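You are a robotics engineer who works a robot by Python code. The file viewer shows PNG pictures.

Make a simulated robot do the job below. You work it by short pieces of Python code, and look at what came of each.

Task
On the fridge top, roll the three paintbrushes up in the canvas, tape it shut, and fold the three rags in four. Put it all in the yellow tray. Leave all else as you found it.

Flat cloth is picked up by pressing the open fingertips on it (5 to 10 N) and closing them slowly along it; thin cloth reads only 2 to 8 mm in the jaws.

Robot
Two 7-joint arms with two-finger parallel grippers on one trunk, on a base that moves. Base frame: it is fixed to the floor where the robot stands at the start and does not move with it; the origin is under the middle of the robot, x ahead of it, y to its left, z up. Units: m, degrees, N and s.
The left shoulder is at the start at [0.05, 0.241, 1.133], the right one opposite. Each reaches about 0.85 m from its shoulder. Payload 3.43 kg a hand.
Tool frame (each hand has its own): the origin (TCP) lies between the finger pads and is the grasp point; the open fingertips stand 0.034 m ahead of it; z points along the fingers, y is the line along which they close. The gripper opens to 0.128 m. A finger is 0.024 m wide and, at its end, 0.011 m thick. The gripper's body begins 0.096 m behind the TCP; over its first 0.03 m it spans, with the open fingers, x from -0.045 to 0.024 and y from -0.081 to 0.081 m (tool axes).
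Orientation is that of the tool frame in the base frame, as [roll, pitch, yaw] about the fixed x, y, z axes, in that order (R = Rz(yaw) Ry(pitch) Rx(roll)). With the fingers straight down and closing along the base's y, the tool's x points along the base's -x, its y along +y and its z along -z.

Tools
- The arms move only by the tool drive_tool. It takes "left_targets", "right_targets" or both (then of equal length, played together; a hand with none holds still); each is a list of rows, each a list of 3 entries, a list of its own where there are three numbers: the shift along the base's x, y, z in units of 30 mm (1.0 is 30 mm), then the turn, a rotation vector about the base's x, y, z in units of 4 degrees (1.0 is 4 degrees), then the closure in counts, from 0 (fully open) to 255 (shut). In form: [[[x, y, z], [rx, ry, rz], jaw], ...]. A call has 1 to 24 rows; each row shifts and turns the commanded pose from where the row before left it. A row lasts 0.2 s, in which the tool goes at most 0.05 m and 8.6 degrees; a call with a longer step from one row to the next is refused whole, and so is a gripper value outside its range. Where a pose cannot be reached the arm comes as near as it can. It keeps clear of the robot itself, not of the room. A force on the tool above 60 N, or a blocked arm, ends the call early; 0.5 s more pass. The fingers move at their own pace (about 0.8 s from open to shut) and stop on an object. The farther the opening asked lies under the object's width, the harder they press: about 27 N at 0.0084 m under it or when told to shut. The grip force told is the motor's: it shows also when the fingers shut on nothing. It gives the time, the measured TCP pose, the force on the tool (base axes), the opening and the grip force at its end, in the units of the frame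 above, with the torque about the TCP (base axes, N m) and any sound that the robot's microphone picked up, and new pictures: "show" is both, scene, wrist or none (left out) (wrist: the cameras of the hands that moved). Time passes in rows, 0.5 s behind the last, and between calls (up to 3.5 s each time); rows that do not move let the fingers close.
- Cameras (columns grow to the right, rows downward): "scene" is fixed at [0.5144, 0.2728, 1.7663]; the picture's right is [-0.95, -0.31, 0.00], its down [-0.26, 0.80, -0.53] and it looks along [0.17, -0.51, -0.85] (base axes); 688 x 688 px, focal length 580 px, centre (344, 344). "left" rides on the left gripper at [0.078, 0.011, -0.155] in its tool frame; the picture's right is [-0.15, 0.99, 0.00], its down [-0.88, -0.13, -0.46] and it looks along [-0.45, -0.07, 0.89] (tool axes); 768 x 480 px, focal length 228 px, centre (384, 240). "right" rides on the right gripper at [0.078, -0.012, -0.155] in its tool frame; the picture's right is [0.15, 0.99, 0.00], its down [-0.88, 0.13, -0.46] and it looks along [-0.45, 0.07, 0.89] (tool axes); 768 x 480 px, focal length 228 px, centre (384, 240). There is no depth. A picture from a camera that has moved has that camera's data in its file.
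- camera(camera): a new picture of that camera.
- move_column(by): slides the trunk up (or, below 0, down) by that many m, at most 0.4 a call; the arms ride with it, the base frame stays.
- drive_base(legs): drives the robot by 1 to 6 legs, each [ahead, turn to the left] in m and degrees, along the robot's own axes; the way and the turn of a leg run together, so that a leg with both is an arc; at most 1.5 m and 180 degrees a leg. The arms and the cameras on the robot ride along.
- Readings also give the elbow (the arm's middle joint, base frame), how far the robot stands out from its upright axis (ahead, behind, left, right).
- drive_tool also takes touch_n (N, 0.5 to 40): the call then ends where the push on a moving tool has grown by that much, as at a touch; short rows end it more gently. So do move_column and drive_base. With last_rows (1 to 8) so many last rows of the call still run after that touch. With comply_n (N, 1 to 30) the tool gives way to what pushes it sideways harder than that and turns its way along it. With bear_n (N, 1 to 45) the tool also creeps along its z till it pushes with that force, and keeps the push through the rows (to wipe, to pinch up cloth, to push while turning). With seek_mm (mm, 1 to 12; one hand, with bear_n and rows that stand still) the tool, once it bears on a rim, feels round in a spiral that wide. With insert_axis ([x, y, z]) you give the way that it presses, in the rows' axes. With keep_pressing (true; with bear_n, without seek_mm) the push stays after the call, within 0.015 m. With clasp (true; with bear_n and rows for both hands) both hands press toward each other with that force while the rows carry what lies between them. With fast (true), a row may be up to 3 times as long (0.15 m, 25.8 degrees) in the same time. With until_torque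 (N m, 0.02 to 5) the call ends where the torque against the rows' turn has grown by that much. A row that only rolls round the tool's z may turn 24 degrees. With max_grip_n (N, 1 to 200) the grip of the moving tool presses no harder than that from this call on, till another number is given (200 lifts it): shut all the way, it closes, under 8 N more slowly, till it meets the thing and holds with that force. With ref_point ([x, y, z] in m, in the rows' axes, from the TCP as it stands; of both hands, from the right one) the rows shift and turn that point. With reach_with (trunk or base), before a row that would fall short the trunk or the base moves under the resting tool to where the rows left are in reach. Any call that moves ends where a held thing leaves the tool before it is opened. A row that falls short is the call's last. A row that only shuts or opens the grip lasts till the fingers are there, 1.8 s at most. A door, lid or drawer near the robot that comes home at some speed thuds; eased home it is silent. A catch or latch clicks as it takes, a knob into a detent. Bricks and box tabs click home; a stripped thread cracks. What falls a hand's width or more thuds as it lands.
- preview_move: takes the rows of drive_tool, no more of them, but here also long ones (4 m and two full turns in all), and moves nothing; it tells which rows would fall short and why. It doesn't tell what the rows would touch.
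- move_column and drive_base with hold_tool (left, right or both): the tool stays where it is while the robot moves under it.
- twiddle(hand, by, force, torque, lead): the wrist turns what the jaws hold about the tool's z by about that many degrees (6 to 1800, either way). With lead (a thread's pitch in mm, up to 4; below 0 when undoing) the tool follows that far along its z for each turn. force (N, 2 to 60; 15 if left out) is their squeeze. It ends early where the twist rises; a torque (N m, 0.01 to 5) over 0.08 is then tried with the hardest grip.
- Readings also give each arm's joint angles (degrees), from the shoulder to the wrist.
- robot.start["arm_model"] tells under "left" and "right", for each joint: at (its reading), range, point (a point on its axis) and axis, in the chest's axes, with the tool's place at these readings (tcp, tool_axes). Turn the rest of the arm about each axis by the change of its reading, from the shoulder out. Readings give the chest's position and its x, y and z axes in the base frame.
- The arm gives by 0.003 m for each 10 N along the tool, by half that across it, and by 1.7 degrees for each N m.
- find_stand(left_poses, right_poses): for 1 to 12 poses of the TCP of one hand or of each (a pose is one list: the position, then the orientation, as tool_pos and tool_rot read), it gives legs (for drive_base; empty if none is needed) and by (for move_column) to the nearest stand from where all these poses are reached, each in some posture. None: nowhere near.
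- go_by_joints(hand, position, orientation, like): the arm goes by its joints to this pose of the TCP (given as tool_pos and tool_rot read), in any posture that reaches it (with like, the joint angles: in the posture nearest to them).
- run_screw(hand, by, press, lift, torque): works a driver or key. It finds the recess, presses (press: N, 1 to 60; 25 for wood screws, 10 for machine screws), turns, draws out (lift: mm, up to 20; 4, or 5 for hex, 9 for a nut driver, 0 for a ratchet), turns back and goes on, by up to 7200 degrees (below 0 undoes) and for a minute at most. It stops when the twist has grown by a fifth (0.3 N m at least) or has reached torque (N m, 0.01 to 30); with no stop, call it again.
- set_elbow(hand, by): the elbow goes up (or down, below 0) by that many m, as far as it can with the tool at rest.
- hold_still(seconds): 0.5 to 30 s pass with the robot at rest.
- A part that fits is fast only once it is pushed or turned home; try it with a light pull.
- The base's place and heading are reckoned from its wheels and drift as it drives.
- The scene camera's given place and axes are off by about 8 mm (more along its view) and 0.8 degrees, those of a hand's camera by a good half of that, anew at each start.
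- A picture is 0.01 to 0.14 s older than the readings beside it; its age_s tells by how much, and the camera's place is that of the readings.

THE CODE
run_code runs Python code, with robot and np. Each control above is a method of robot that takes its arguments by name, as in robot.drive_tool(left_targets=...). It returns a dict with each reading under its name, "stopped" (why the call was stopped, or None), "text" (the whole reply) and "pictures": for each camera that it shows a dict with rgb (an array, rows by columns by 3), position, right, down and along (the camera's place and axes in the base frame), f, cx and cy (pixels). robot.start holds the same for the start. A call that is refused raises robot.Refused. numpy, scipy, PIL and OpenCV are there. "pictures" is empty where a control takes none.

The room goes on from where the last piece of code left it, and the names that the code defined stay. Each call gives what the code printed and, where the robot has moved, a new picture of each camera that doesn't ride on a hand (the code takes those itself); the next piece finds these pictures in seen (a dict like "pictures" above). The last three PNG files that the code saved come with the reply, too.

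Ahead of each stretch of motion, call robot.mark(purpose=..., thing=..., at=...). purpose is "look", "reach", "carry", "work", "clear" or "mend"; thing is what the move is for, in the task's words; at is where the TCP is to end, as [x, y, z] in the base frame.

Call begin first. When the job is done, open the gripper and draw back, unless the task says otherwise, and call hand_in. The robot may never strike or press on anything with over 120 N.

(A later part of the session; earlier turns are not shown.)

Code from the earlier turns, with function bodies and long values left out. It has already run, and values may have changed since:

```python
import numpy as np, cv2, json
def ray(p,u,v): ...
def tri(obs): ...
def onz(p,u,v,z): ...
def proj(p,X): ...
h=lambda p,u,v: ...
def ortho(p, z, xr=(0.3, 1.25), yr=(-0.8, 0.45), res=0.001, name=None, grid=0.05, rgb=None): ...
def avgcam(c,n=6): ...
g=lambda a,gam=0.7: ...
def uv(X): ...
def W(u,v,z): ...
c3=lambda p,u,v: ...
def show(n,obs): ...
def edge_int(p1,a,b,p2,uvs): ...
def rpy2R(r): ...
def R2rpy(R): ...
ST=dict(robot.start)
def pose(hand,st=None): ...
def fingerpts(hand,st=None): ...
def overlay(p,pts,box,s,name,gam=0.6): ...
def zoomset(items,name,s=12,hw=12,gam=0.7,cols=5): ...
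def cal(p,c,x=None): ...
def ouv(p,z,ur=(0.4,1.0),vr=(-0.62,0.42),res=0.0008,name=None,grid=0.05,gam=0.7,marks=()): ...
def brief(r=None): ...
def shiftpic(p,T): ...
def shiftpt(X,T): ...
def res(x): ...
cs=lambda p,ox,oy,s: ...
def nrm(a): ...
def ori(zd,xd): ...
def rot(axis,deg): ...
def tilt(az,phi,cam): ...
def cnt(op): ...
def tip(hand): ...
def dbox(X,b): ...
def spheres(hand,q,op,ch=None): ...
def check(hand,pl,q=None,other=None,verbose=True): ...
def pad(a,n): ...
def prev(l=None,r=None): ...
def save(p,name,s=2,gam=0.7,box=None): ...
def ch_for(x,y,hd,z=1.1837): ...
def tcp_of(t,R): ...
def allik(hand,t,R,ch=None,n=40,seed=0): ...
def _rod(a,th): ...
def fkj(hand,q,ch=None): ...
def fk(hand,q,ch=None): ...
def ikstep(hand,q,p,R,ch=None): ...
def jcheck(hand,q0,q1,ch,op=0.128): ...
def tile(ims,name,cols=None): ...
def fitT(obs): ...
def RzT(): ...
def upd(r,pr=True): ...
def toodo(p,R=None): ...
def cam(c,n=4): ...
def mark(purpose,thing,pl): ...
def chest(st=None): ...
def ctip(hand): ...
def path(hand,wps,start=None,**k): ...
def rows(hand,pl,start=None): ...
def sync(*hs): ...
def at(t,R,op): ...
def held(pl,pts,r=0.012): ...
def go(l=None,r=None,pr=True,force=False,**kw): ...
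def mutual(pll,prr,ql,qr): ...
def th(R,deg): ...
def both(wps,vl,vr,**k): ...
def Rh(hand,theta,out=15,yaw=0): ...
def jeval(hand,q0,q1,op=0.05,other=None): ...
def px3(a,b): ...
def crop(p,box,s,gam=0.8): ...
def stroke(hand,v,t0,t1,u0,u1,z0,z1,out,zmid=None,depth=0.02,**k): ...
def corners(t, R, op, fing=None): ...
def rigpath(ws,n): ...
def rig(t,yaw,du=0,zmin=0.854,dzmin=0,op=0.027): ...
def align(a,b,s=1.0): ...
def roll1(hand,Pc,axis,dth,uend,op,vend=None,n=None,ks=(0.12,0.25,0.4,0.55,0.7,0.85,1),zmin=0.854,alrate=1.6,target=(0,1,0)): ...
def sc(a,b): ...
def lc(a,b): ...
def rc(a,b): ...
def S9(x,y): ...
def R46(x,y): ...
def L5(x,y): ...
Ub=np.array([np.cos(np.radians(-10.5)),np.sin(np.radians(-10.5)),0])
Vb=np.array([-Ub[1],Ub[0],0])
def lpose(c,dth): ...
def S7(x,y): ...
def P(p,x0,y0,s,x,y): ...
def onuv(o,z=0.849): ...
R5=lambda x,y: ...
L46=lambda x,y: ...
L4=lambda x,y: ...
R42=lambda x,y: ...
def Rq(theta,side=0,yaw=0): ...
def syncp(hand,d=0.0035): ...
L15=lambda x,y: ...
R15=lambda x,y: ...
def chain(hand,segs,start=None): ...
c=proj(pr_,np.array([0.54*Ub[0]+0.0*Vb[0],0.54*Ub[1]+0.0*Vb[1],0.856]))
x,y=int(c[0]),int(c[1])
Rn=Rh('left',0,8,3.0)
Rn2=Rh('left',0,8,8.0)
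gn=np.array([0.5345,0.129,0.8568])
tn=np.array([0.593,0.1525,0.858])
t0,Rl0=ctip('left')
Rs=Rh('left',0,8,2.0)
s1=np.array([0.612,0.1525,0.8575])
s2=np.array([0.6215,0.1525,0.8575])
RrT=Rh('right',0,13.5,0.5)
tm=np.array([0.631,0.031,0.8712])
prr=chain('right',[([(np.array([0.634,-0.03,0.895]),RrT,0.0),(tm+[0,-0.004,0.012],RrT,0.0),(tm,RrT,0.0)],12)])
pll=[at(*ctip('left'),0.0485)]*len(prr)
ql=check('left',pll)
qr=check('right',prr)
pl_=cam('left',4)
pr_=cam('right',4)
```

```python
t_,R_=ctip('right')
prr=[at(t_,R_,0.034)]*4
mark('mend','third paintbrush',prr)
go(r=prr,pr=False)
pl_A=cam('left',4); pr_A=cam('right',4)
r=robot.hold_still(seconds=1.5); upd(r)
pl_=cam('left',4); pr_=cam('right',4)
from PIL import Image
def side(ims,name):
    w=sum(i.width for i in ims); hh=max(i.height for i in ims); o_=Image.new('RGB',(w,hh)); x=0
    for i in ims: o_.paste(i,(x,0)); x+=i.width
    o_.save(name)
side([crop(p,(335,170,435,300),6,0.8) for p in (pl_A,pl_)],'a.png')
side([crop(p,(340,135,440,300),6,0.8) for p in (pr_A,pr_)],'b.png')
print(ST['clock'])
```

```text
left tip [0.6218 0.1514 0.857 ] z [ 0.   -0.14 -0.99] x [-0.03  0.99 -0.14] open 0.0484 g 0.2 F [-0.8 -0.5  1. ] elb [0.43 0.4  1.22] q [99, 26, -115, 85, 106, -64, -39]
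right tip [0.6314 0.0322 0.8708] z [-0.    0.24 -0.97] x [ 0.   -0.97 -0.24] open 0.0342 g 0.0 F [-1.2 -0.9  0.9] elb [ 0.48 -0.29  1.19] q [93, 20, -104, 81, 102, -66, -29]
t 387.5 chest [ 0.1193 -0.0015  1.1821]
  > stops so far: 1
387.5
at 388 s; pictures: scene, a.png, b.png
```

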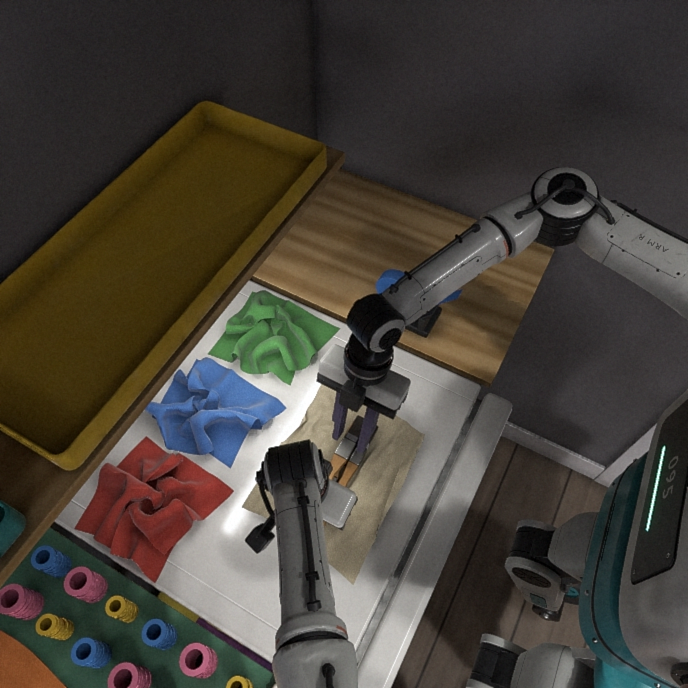

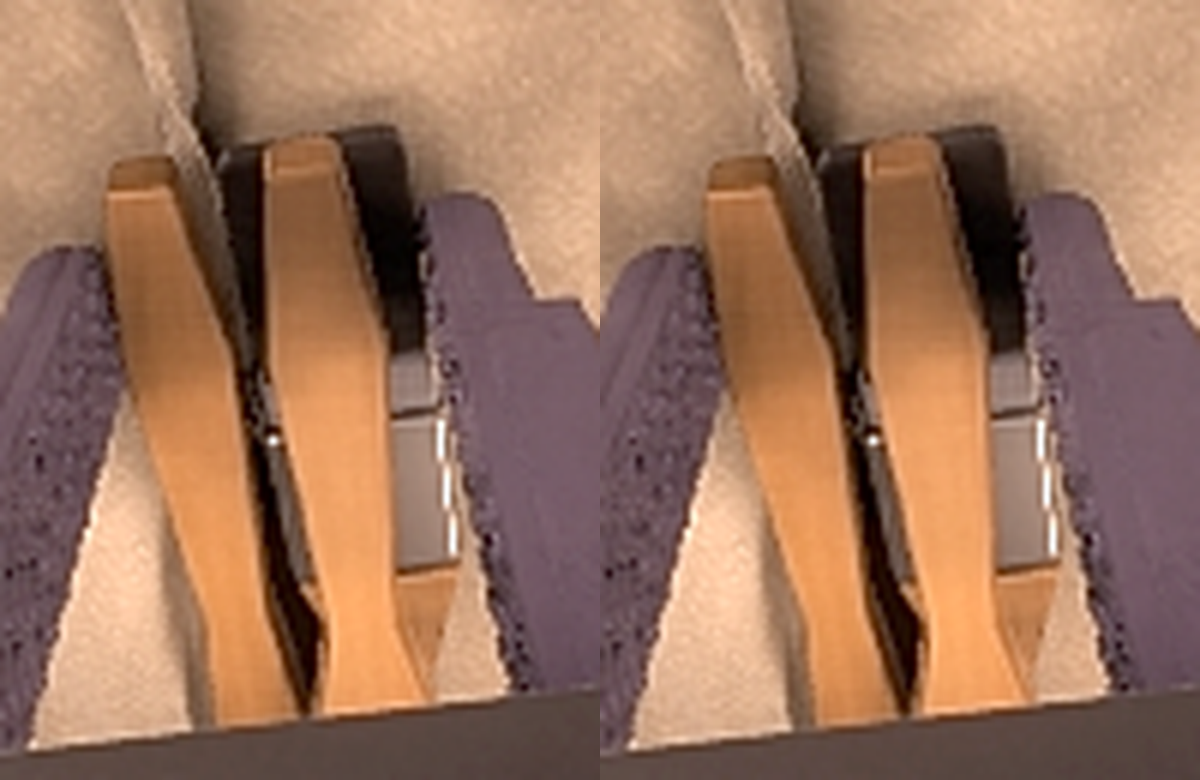

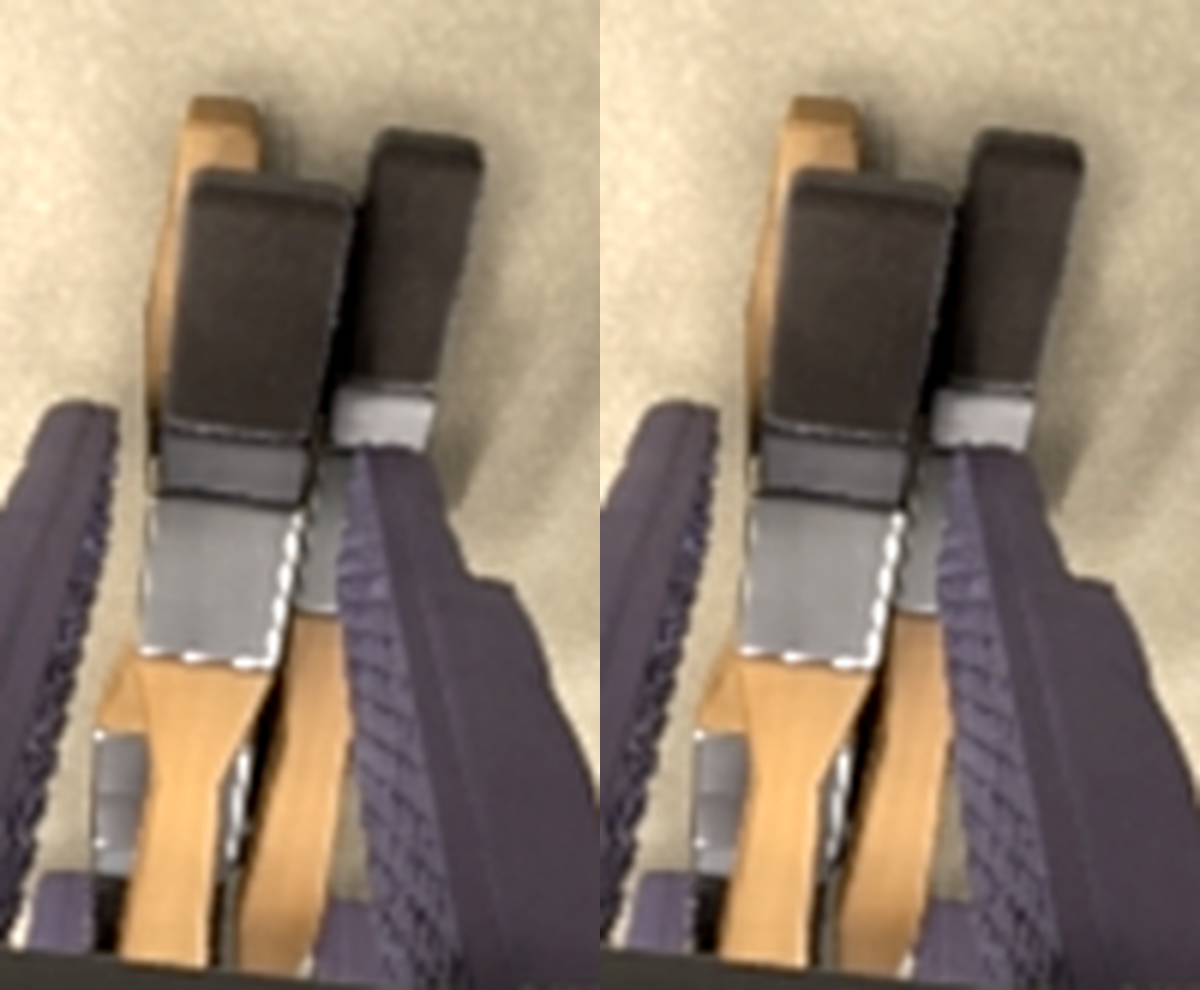

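```python
ps=cam('scene',4)
print('FL',onuv((ps,243,507.5),0.848),'FR',onuv((ps,322.5,382.5),0.848))
t0,Rl0=ctip('left'); t_,R_=ctip('right')
fl=np.array([0.7305,0.186,0.8565]); fr=np.array([0.734,-0.022,0.8565])
pll=[at(t0,Rl0,0.056)]+chain('left',[([(t0+[0,0.005,0.040],Rl0,0.056)],4),([(np.array([0.69,0.19,0.90]),Rq(8,-4,-40),0.036),(fl+[-0.004,0,0.02],Rq(15),0.030),(fl,Rq(15),0.030)],16)],start=(t0,Rl0,0.056))
prr=[at(t_,R_,0.036)]+chain('right',[([(t_+[0,-0.006,0.027],R_,0.036)],4),([(np.array([0.69,-0.025,0.90]),Rq(8,6,40),0.032),(fr+[-0.004,0,0.02],Rq(15),0.030),(fr,Rq(15),0.030)],16)],start=(t_,R_,0.036))
ql=check('left',pll); qr=check('right',prr); mutual(pll,prr,ql,qr)
mark('reach','canvas',pll)
go(l=pll,r=prr,max_grip_n=200)
ps=cam('scene',4); pl_=cam('left',4); pr_=cam('right',4)
crop(pr_,(230,20,730,290),2.4,0.8).save('b.png')
crop(pl_,(30,20,530,290),2.4,0.8).save('c.png')
```

```text
FL [0.7288 0.2081 0.848 ] FR [ 0.7324 -0.0476  0.848 ]
left 21 rows err 0.0002 q_end [102, 18, -125, 72, 100, -55, 49] elb [0.44 0.36 1.23] wrist [0.66 0.19 1.12]
   near: {'rags': (0.035, 'fing', 20), 'roll': (0.022, 'fing', 0)}
right 21 rows err 0.0001 q_end [97, 12, -116, 69, 92, -63, 62] elb [ 0.49 -0.25  1.21] wrist [ 0.66 -0.02  1.12]
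   near: {'rags': (0.032, 'fing', 20), 'roll': (0.034, 'fing', 0)}
   mutual (0.062, 'body', 'body', 19)
left tip [0.7303 0.1851 0.8564] z [ 0.26 -0.01 -0.97] x [-0.97  0.01 -0.26] open 0.0294 g 0.0 F [-0.6 -0.4  0.8] elb [0.44 0.36 1.24] q [102, 18, -125, 72, 100, -54, 48]
right tip [ 0.7337 -0.0208  0.8568] z [ 0.27  0.   -0.96] x [-0.96  0.01 -0.27] open 0.0301 g 0.1 F [-1.9 -1.2  0.2] elb [ 0.49 -0.24  1.22] q [99, 12, -118, 70, 93, -61, 63]
t 393.4 chest [ 0.1193 -0.0015  1.1827]
  > left joints allow a turn about the tool's z of: [220.0, -130.0]
  > right joints allow a turn about the tool's z of: [110.0, -230.0]
  > stops so far: 1
at 393 s; pictures: scene, b.png, c.png
```

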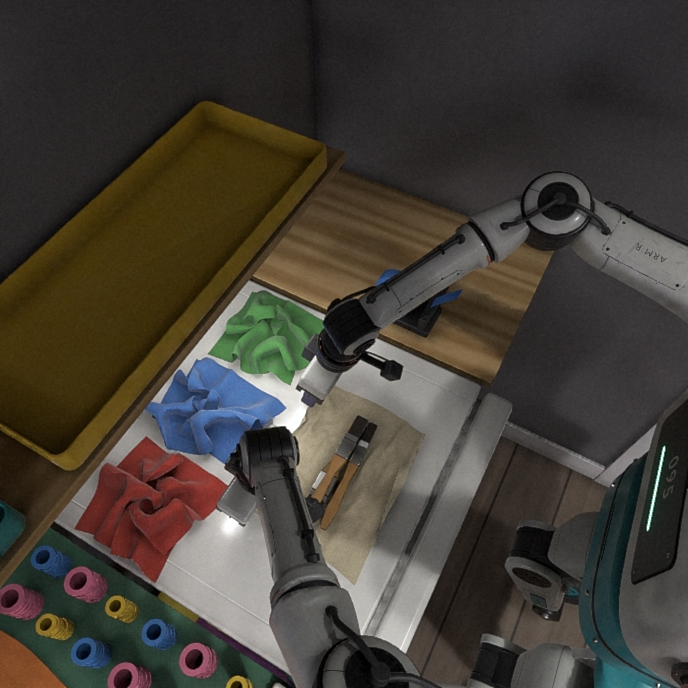

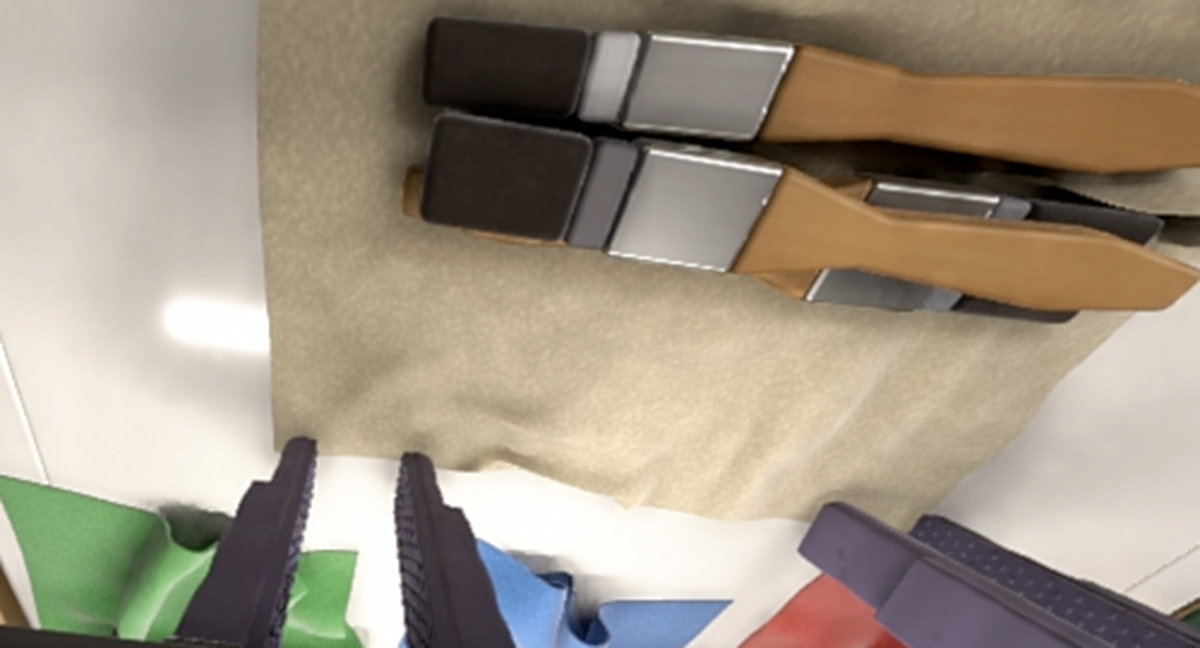

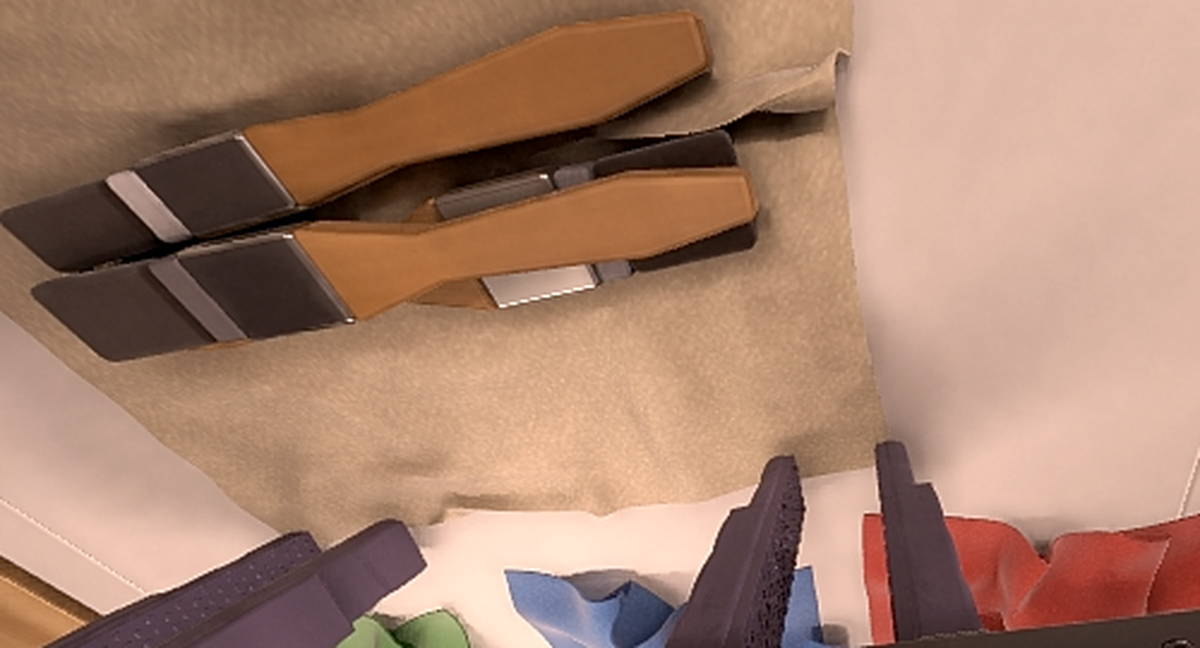

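```python
def pinch_rows(t,R,dv=0.0,op0=0.030):
    ops=[op0]*3+[op0*x for x in (0.84,0.68,0.52,0.36,0.2)]+[0,0,0]
    fr_=[0,0,0,0.17,0.34,0.5,0.67,0.83,1,1,1]
    d=np.array([0,dv,0]) if np.isscalar(dv) else np.array(dv)
    return [at(t+d*f,R,o_) for o_,f in zip(ops,fr_)]
fl2=np.array([0.7295,0.182,0.853]); fr2=np.array([0.732,-0.023,0.853])
pll=pinch_rows(fl2,Rq(15),-0.004); prr=pinch_rows(fr2,Rq(15),0.004)
mark('reach','canvas',pll)
go(l=pll,r=prr,bear_n=7)
syncp('left'); syncp('right')
pl_=cam('left',4); pr_=cam('right',4)
crop(pr_,(280,100,560,270),4.2,0.8).save('b.png')
crop(pl_,(200,100,480,270),4.2,0.8).save('c.png')
```

```text
left tip [0.7315 0.1768 0.8536] z [ 0.26 -0.   -0.97] x [-0.97  0.   -0.26] open 0.0065 g 8.9 F [-1.   0.4  7. ] elb [0.45 0.35 1.23] q [101, 16, -124, 71, 100, -55, 49]
right tip [ 0.7335 -0.0181  0.8541] z [ 0.27  0.   -0.96] x [-0.96  0.   -0.27] open 0.0016 g 26.9 F [-2.5 -1.2  6.4] elb [ 0.49 -0.24  1.22] q [98, 11, -118, 69, 93, -61, 63]
t 401.8 chest [ 0.1181 -0.0014  1.1827]
  > left joints allow a turn about the tool's z of: [220.0, -130.0]
  > right joints allow a turn about the tool's z of: [110.0, -230.0]
  > stops so far: 1
at 402 s; pictures: scene, b.png, c.png
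```

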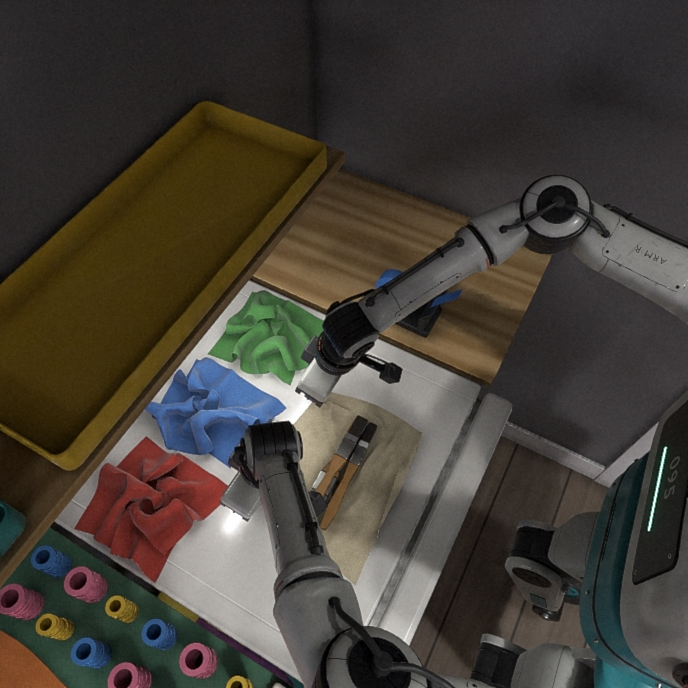

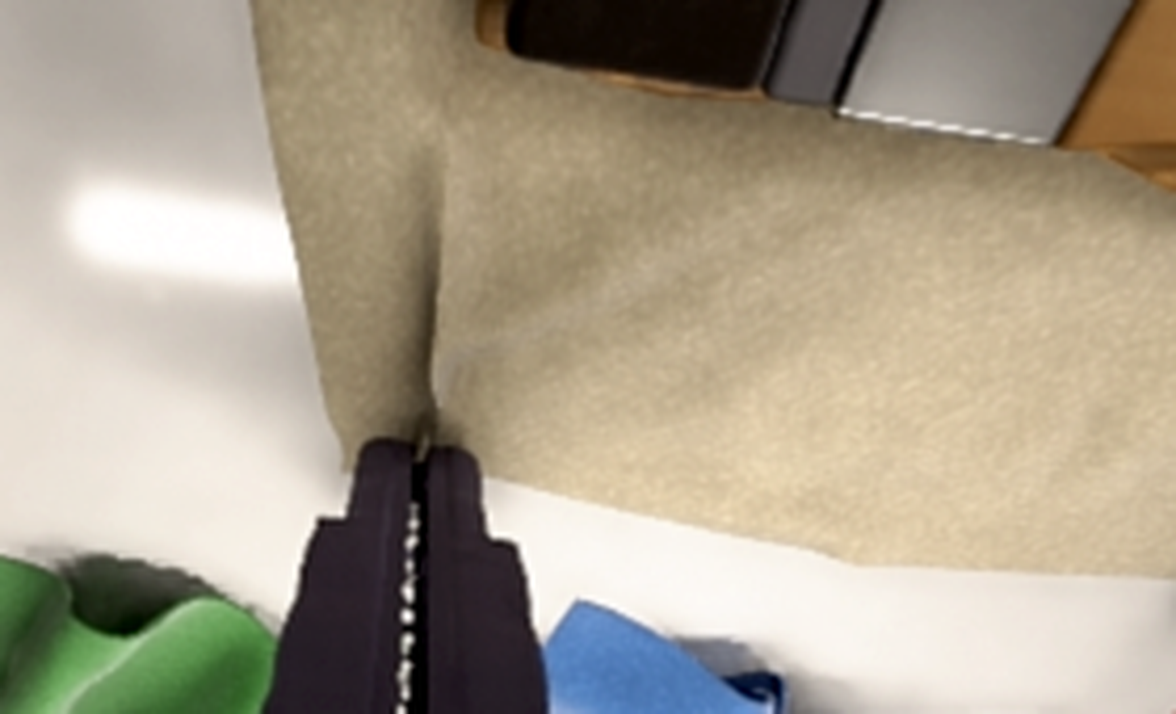

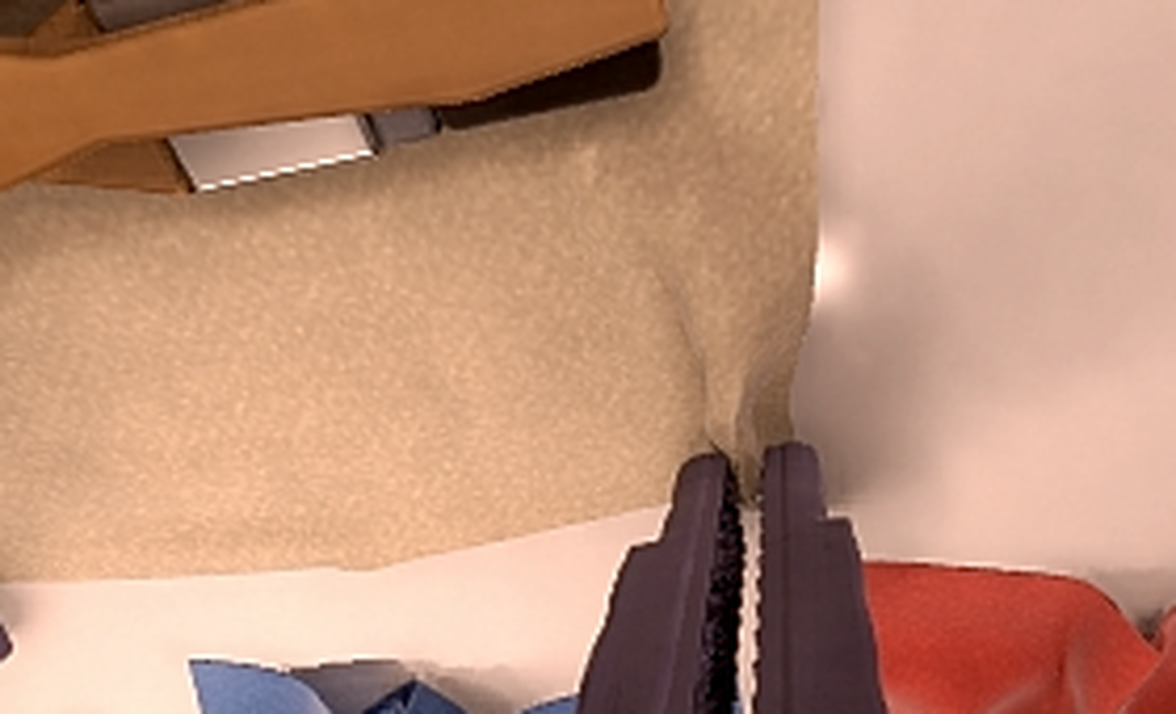

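```python
def G2tip(G,theta,v,sx=0.009):
    a=np.radians(theta)
    return np.array([G[0]+sx*np.cos(a)+0.005*np.sin(a),v,G[1]+sx*np.sin(a)-0.005*np.cos(a)])
GL=[((0.713,0.876),18),((0.692,0.900),24),((0.647,0.917),34),((0.612,0.907),43),((0.598,0.888),48),((0.592,0.872),50)]
GR=[((0.715,0.877),18),((0.692,0.903),24),((0.645,0.921),34),((0.608,0.909),43),((0.592,0.888),48),((0.586,0.869),50)]
pll=path('left',[(G2tip(G,t,0.177),Rq(t),0.0) for G,t in GL],n=16)
prr=path('right',[(G2tip(G,t,-0.0178),Rq(t),0.0) for G,t in GR],n=16)
ql=check('left',pll); qr=check('right',prr); mutual(pll,prr,ql,qr)
mark('work','canvas',pll)
go(l=pll,r=prr)
ps=cam('scene',4); pl_=cam('left',4); pr_=cam('right',4)
crop(pr_,(300,110,640,300),3.5,0.8).save('b.png')
crop(pl_,(130,110,470,300),3.5,0.8).save('c.png')
crop(ps,(270,385,420,560),6,0.7).save('a.png')
```

```text
left 16 rows err 0.0001 q_end [103, 29, -135, 131, 20, -75, 124] elb [0.42 0.42 1.23] wrist [0.39 0.18 1.05]
   near: {'rags': (0.034, 'fing', 0), 'roll': (0.035, 'fing', 15)}
right 16 rows err 0.0002 q_end [101, 9, -130, 125, 35, -85, 136] elb [ 0.49 -0.23  1.23] wrist [ 0.39 -0.02  1.05]
   near: {'rags': (0.033, 'fing', 0), 'roll': (0.038, 'fing', 15)}
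   mutual (0.049, 'body', 'body', 10)
left tip [0.5996 0.1765 0.875 ] z [ 0.76  0.01 -0.65] x [-0.65  0.01 -0.76] open 0.0018 g 27.2 F [-0.8  0.5  1.4] elb [0.41 0.44 1.19] q [94, 34, -126, 131, 19, -79, 115]
right tip [ 0.5938 -0.0175  0.8713] z [ 0.76  0.   -0.65] x [-0.65 -0.   -0.76] open 0.0016 g 27.0 F [-2.1 -0.2  3.9] elb [ 0.49 -0.23  1.23] q [102, 9, -130, 125, 35, -85, 136]
t 405.5 chest [ 0.1193 -0.0015  1.1816]
  > left joints allow a turn about the tool's z of: [310.0, -150.0]
  > right joints allow a turn about the tool's z of: [130.0, -330.0]
  > stops so far: 1
at 405 s; pictures: scene, b.png, c.png, a.png
```

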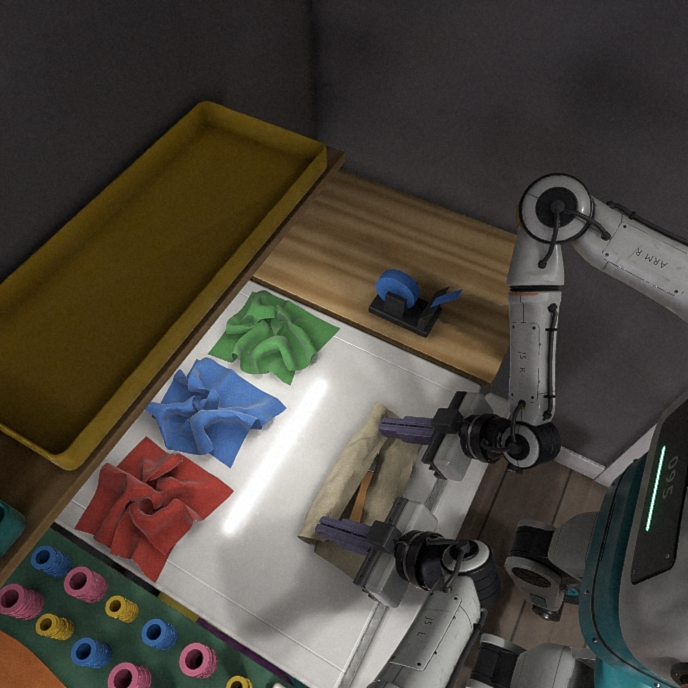

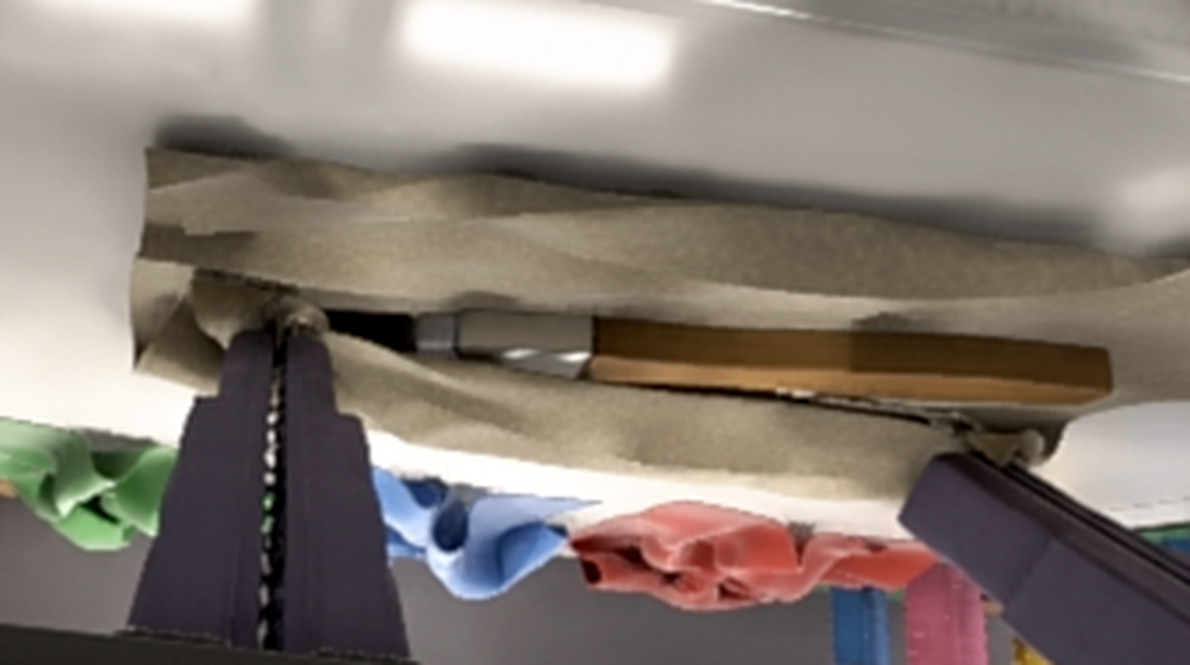

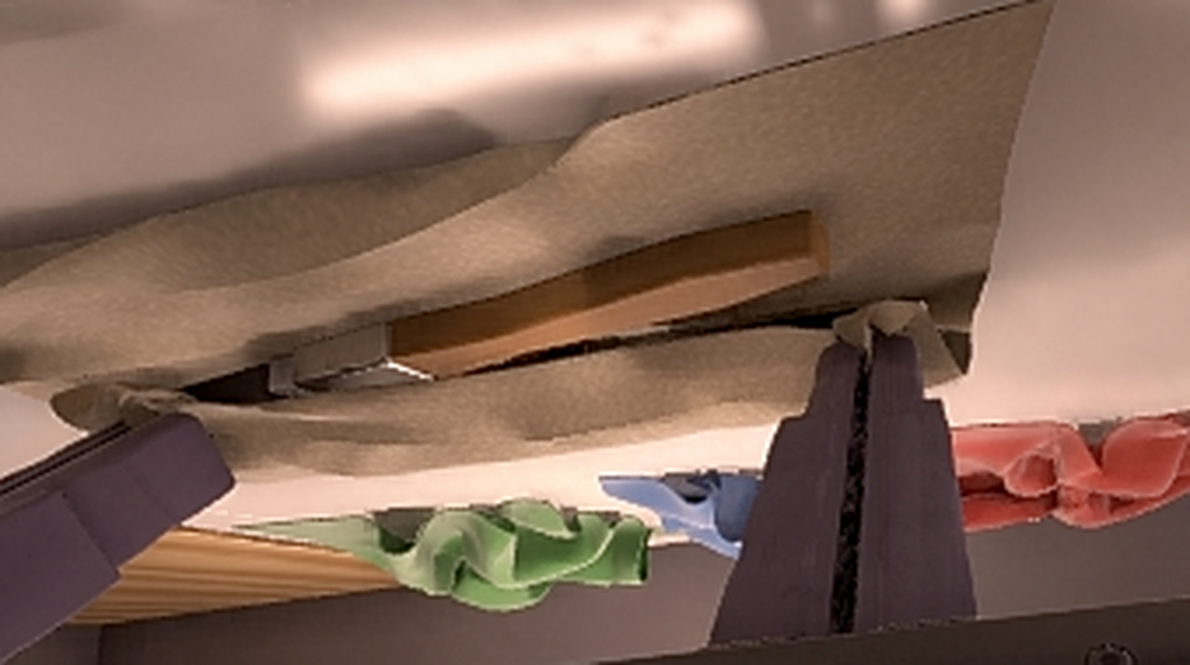

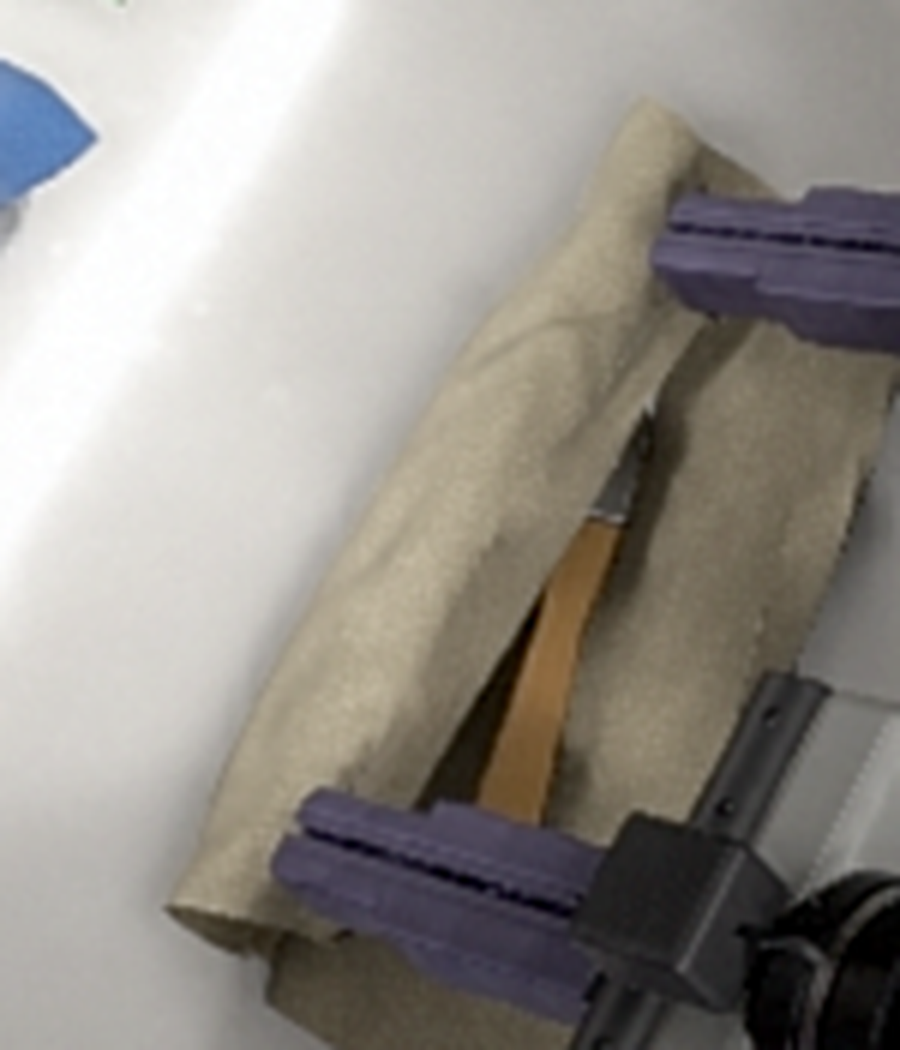

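```python
R35=lambda x,y:P(pr_,300,110,3.5,x,y); L35=lambda x,y:P(pl_,130,110,3.5,x,y); S6=lambda x,y:P(ps,270,385,6,x,y)
show('narrow handle end top near',[R35(1110,390),L35(815,255)])
show('narrow handle end bottom near',[R35(1108,350),L35(812,212)])
show('narrow fer L top near',[R35(594,360),L35(392,360),S6(625,520)])
show('narrow fer L top far',[R35(588,380),L35(432,378),S6(590,515)])
ouv(ps,0.862,(0.48,0.70),(-0.08,0.24),0.0003,'a.png',0.02,0.8)
pl2=cam('left',4); print(np.abs(pl2['rgb'].astype(float)-pl_['rgb']).mean() if 'rgb' in pl2 else '')
```

```text
narrow handle end top near [0.5787 0.0656 0.8593] uv [0.5571 0.17   0.8593] [0.0001, 0.0001]
narrow handle end bottom near [0.5783 0.0661 0.8495] uv [0.5566 0.1704 0.8495] [0.0002, 0.0002]
narrow fer L top near [ 0.5765 -0.0479  0.8603] uv [0.5756 0.058  0.8603] [0.0018, 0.0021, 0.0018]
narrow fer L top far [ 0.5862 -0.046   0.8621] uv [0.5848 0.0616 0.8621] [0.0022, 0.0023, 0.0023]
1.1581181278935184
at 405 s; pictures: a.png
```

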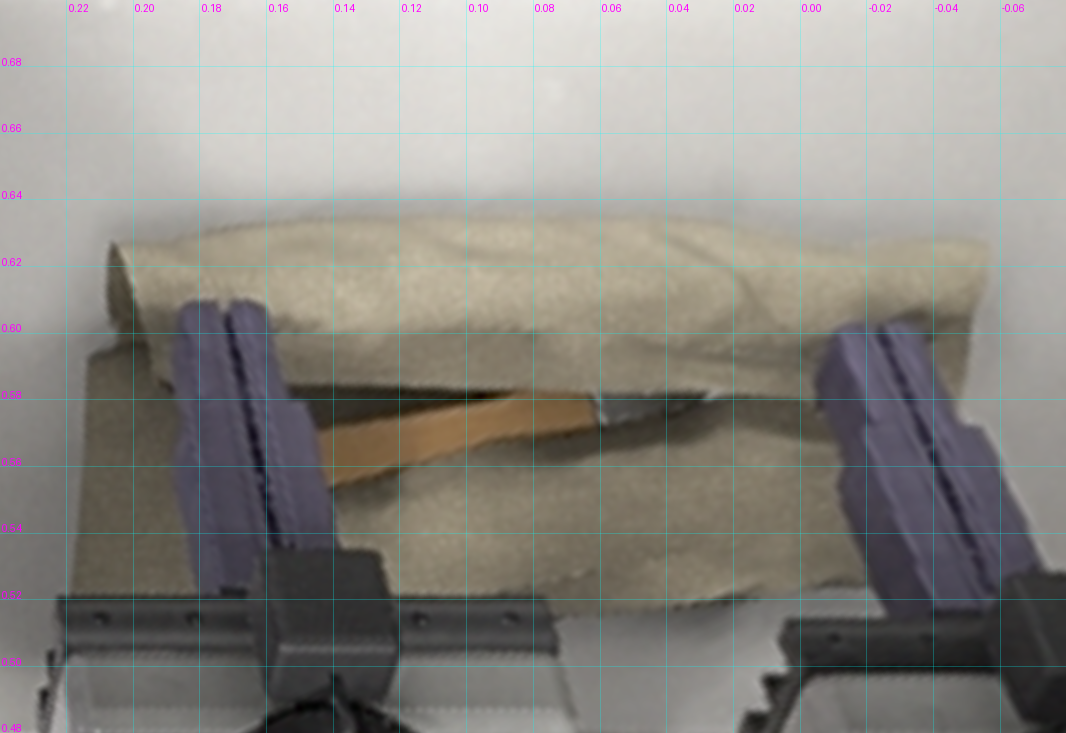

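```python
pl_A,pr_A=cam('left',6),cam('right',6)
r=robot.hold_still(seconds=1.0); upd(r)
pl_,pr_=cam('left',6),cam('right',6)
def stack(ims,name):
    w=max(i.width for i in ims); hh=sum(i.height for i in ims); o_=Image.new('RGB',(w,hh)); y=0
    for i in ims: o_.paste(i,(0,y)); y+=i.height
    o_.save(name)
stack([crop(p,(200,150,420,230),5.5,0.8) for p in (pl_A,pl_)],'a.png')
import cv2
def shift(a,b,box):
    A=cv2.cvtColor(np.asarray(a['rgb']).astype(np.float32),cv2.COLOR_RGB2GRAY)[box[1]:box[3],box[0]:box[2]]
    B=cv2.cvtColor(np.asarray(b['rgb']).astype(np.float32),cv2.COLOR_RGB2GRAY)[box[1]:box[3],box[0]:box[2]]
    return np.round(cv2.phaseCorrelate(A,B,cv2.createHanningWindow(A.shape[::-1],cv2.CV_32F))[0],2)
print(shift(pl_A,pl_,(340,160,380,196)),shift(pl_A,pl_,(225,195,265,225)),shift(pr_A,pr_,(595,195,635,235)))
```

```text
left tip [0.6003 0.1767 0.8751] z [ 0.76  0.   -0.65] x [-0.65  0.01 -0.76] open 0.0018 g 26.8 F [-1.5  0.6  1.2] elb [0.41 0.44 1.19] q [94, 34, -126, 131, 19, -78, 115]
right tip [ 0.5939 -0.0175  0.8715] z [ 0.76  0.   -0.65] x [-0.65 -0.   -0.76] open 0.0016 g 27.0 F [-2.  -0.1  3.8] elb [ 0.49 -0.23  1.23] q [102, 9, -130, 125, 35, -85, 136]
t 406.5 chest [ 0.1192 -0.0015  1.1817]
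  > stops so far: 1
[-0.32 -0.78] [-0.37 -0.28] [-0.25 -0.61]
at 406 s; pictures: scene, a.png
```

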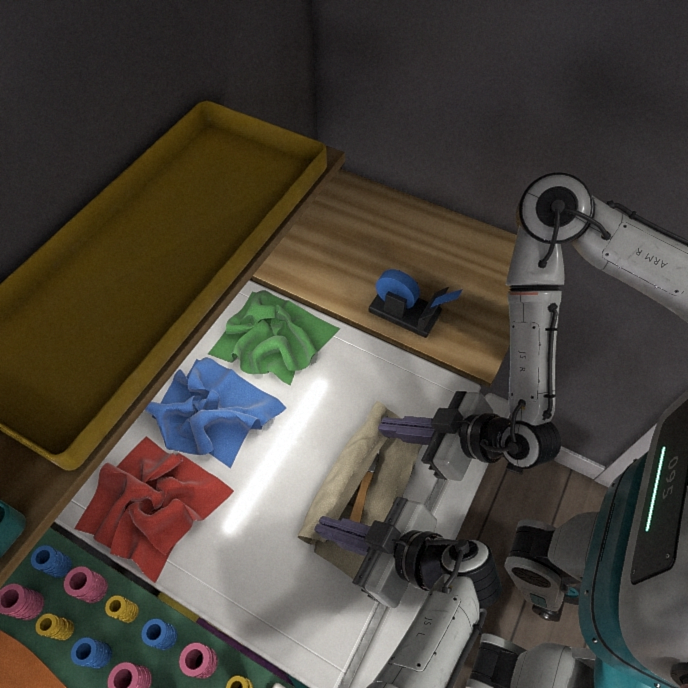

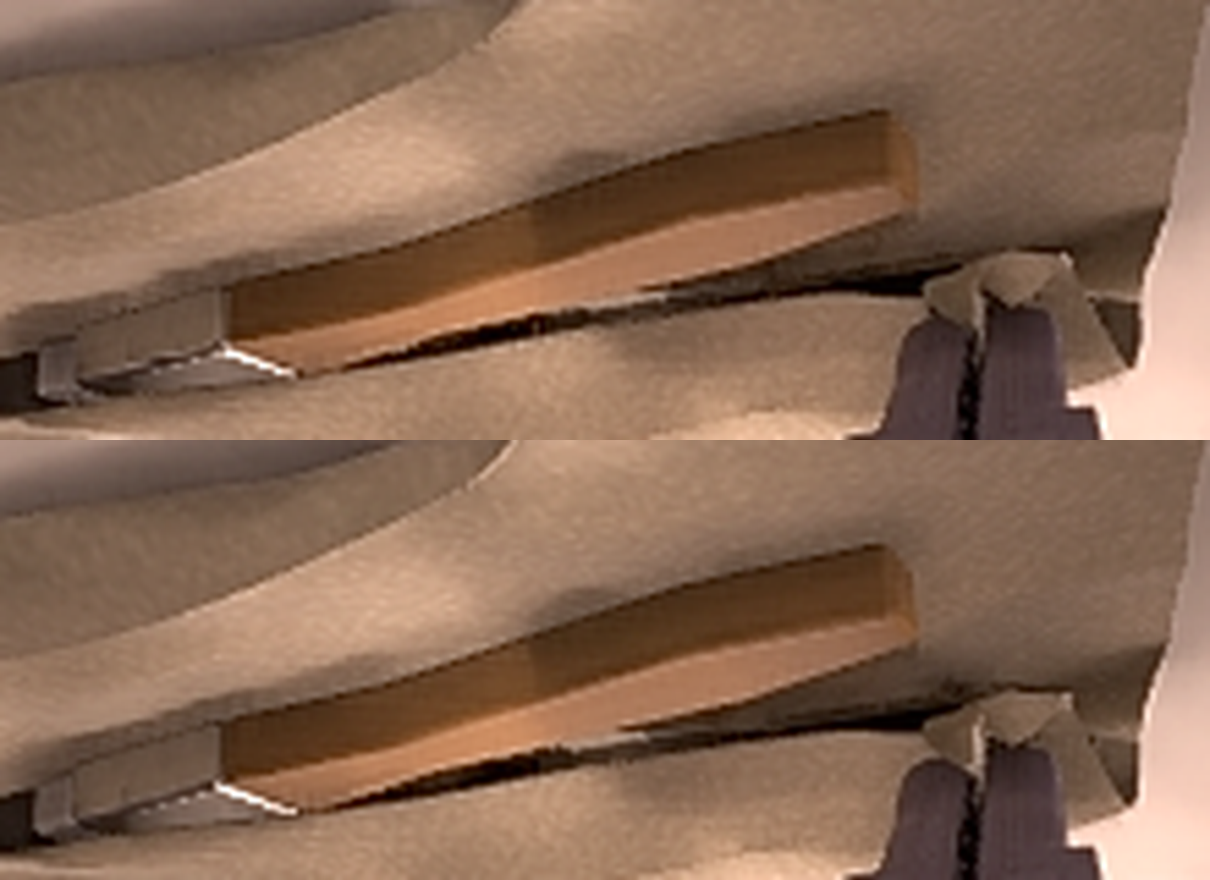

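```python
t0,Rl0=ctip('left'); t_,R_=ctip('right')
zt=uv(Rl0[:,2])
pll=[at(t0,Rl0,0.024)]*4+chain('left',[([(t0+[-0.008,0,0.020],Rl0,0.024),(np.array([0.545,0.195,0.895]),Rq(26),0.030)],9)],start=(t0,Rl0,0.024))
prr=[at(t_,R_,0.024)]*4+chain('right',[([(t_+[-0.008,0,0.020],R_,0.024),(np.array([0.555,-0.02,0.905]),Rq(12),0.02)],9)],start=(t_,R_,0.024))
ql=check('left',pll); qr=check('right',prr); mutual(pll,prr,ql,qr)
mark('clear','canvas',pll)
go(l=pll,r=prr)
ps=cam('scene',4); pl_=cam('left',4); pr_=cam('right',4)
crop(pr_,(290,120,660,320),3.2,0.8).save('b.png')
crop(pl_,(110,120,480,320),3.2,0.8).save('c.png')
ouv(ps,0.855,(0.46,0.70),(-0.08,0.24),0.0003,'a.png',0.02,0.8)
```

```text
left 13 rows err 0.0002 q_end [109, 41, -121, 132, 61, -67, 95] elb [0.38 0.47 1.25] wrist [0.43 0.2  1.14]
   near: {'roll': (0.035, 'fing', 0)}
right 13 rows err 0.0 q_end [113, 21, -117, 112, 91, -65, 92] elb [ 0.46 -0.29  1.29] wrist [ 0.5  -0.02  1.17]
   near: {'roll': (0.038, 'fing', 0)}
   mutual (0.049, 'body', 'body', 0)
left tip [0.5433 0.1953 0.8945] z [ 0.44  0.   -0.9 ] x [-0.9   0.   -0.44] open 0.0298 g 0.0 F [ 0.2 -0.5 -0.2] elb [0.38 0.47 1.25] q [107, 42, -119, 132, 60, -69, 94]
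right tip [ 0.5536 -0.02    0.9035] z [ 0.21 -0.   -0.98] x [-0.98  0.   -0.21] open 0.0207 g 0.1 F [-1.6 -1.2  0.3] elb [ 0.47 -0.3   1.27] q [108, 22, -113, 112, 88, -70, 92]
t 409.8 chest [ 0.1193 -0.0015  1.1835]
  > left joints allow a turn about the tool's z of: [280.0, -90.0]
  > right joints allow a turn about the tool's z of: [80.0, -260.0]
  > stops so far: 1
at 410 s; pictures: scene, b.png, c.png, a.png
```

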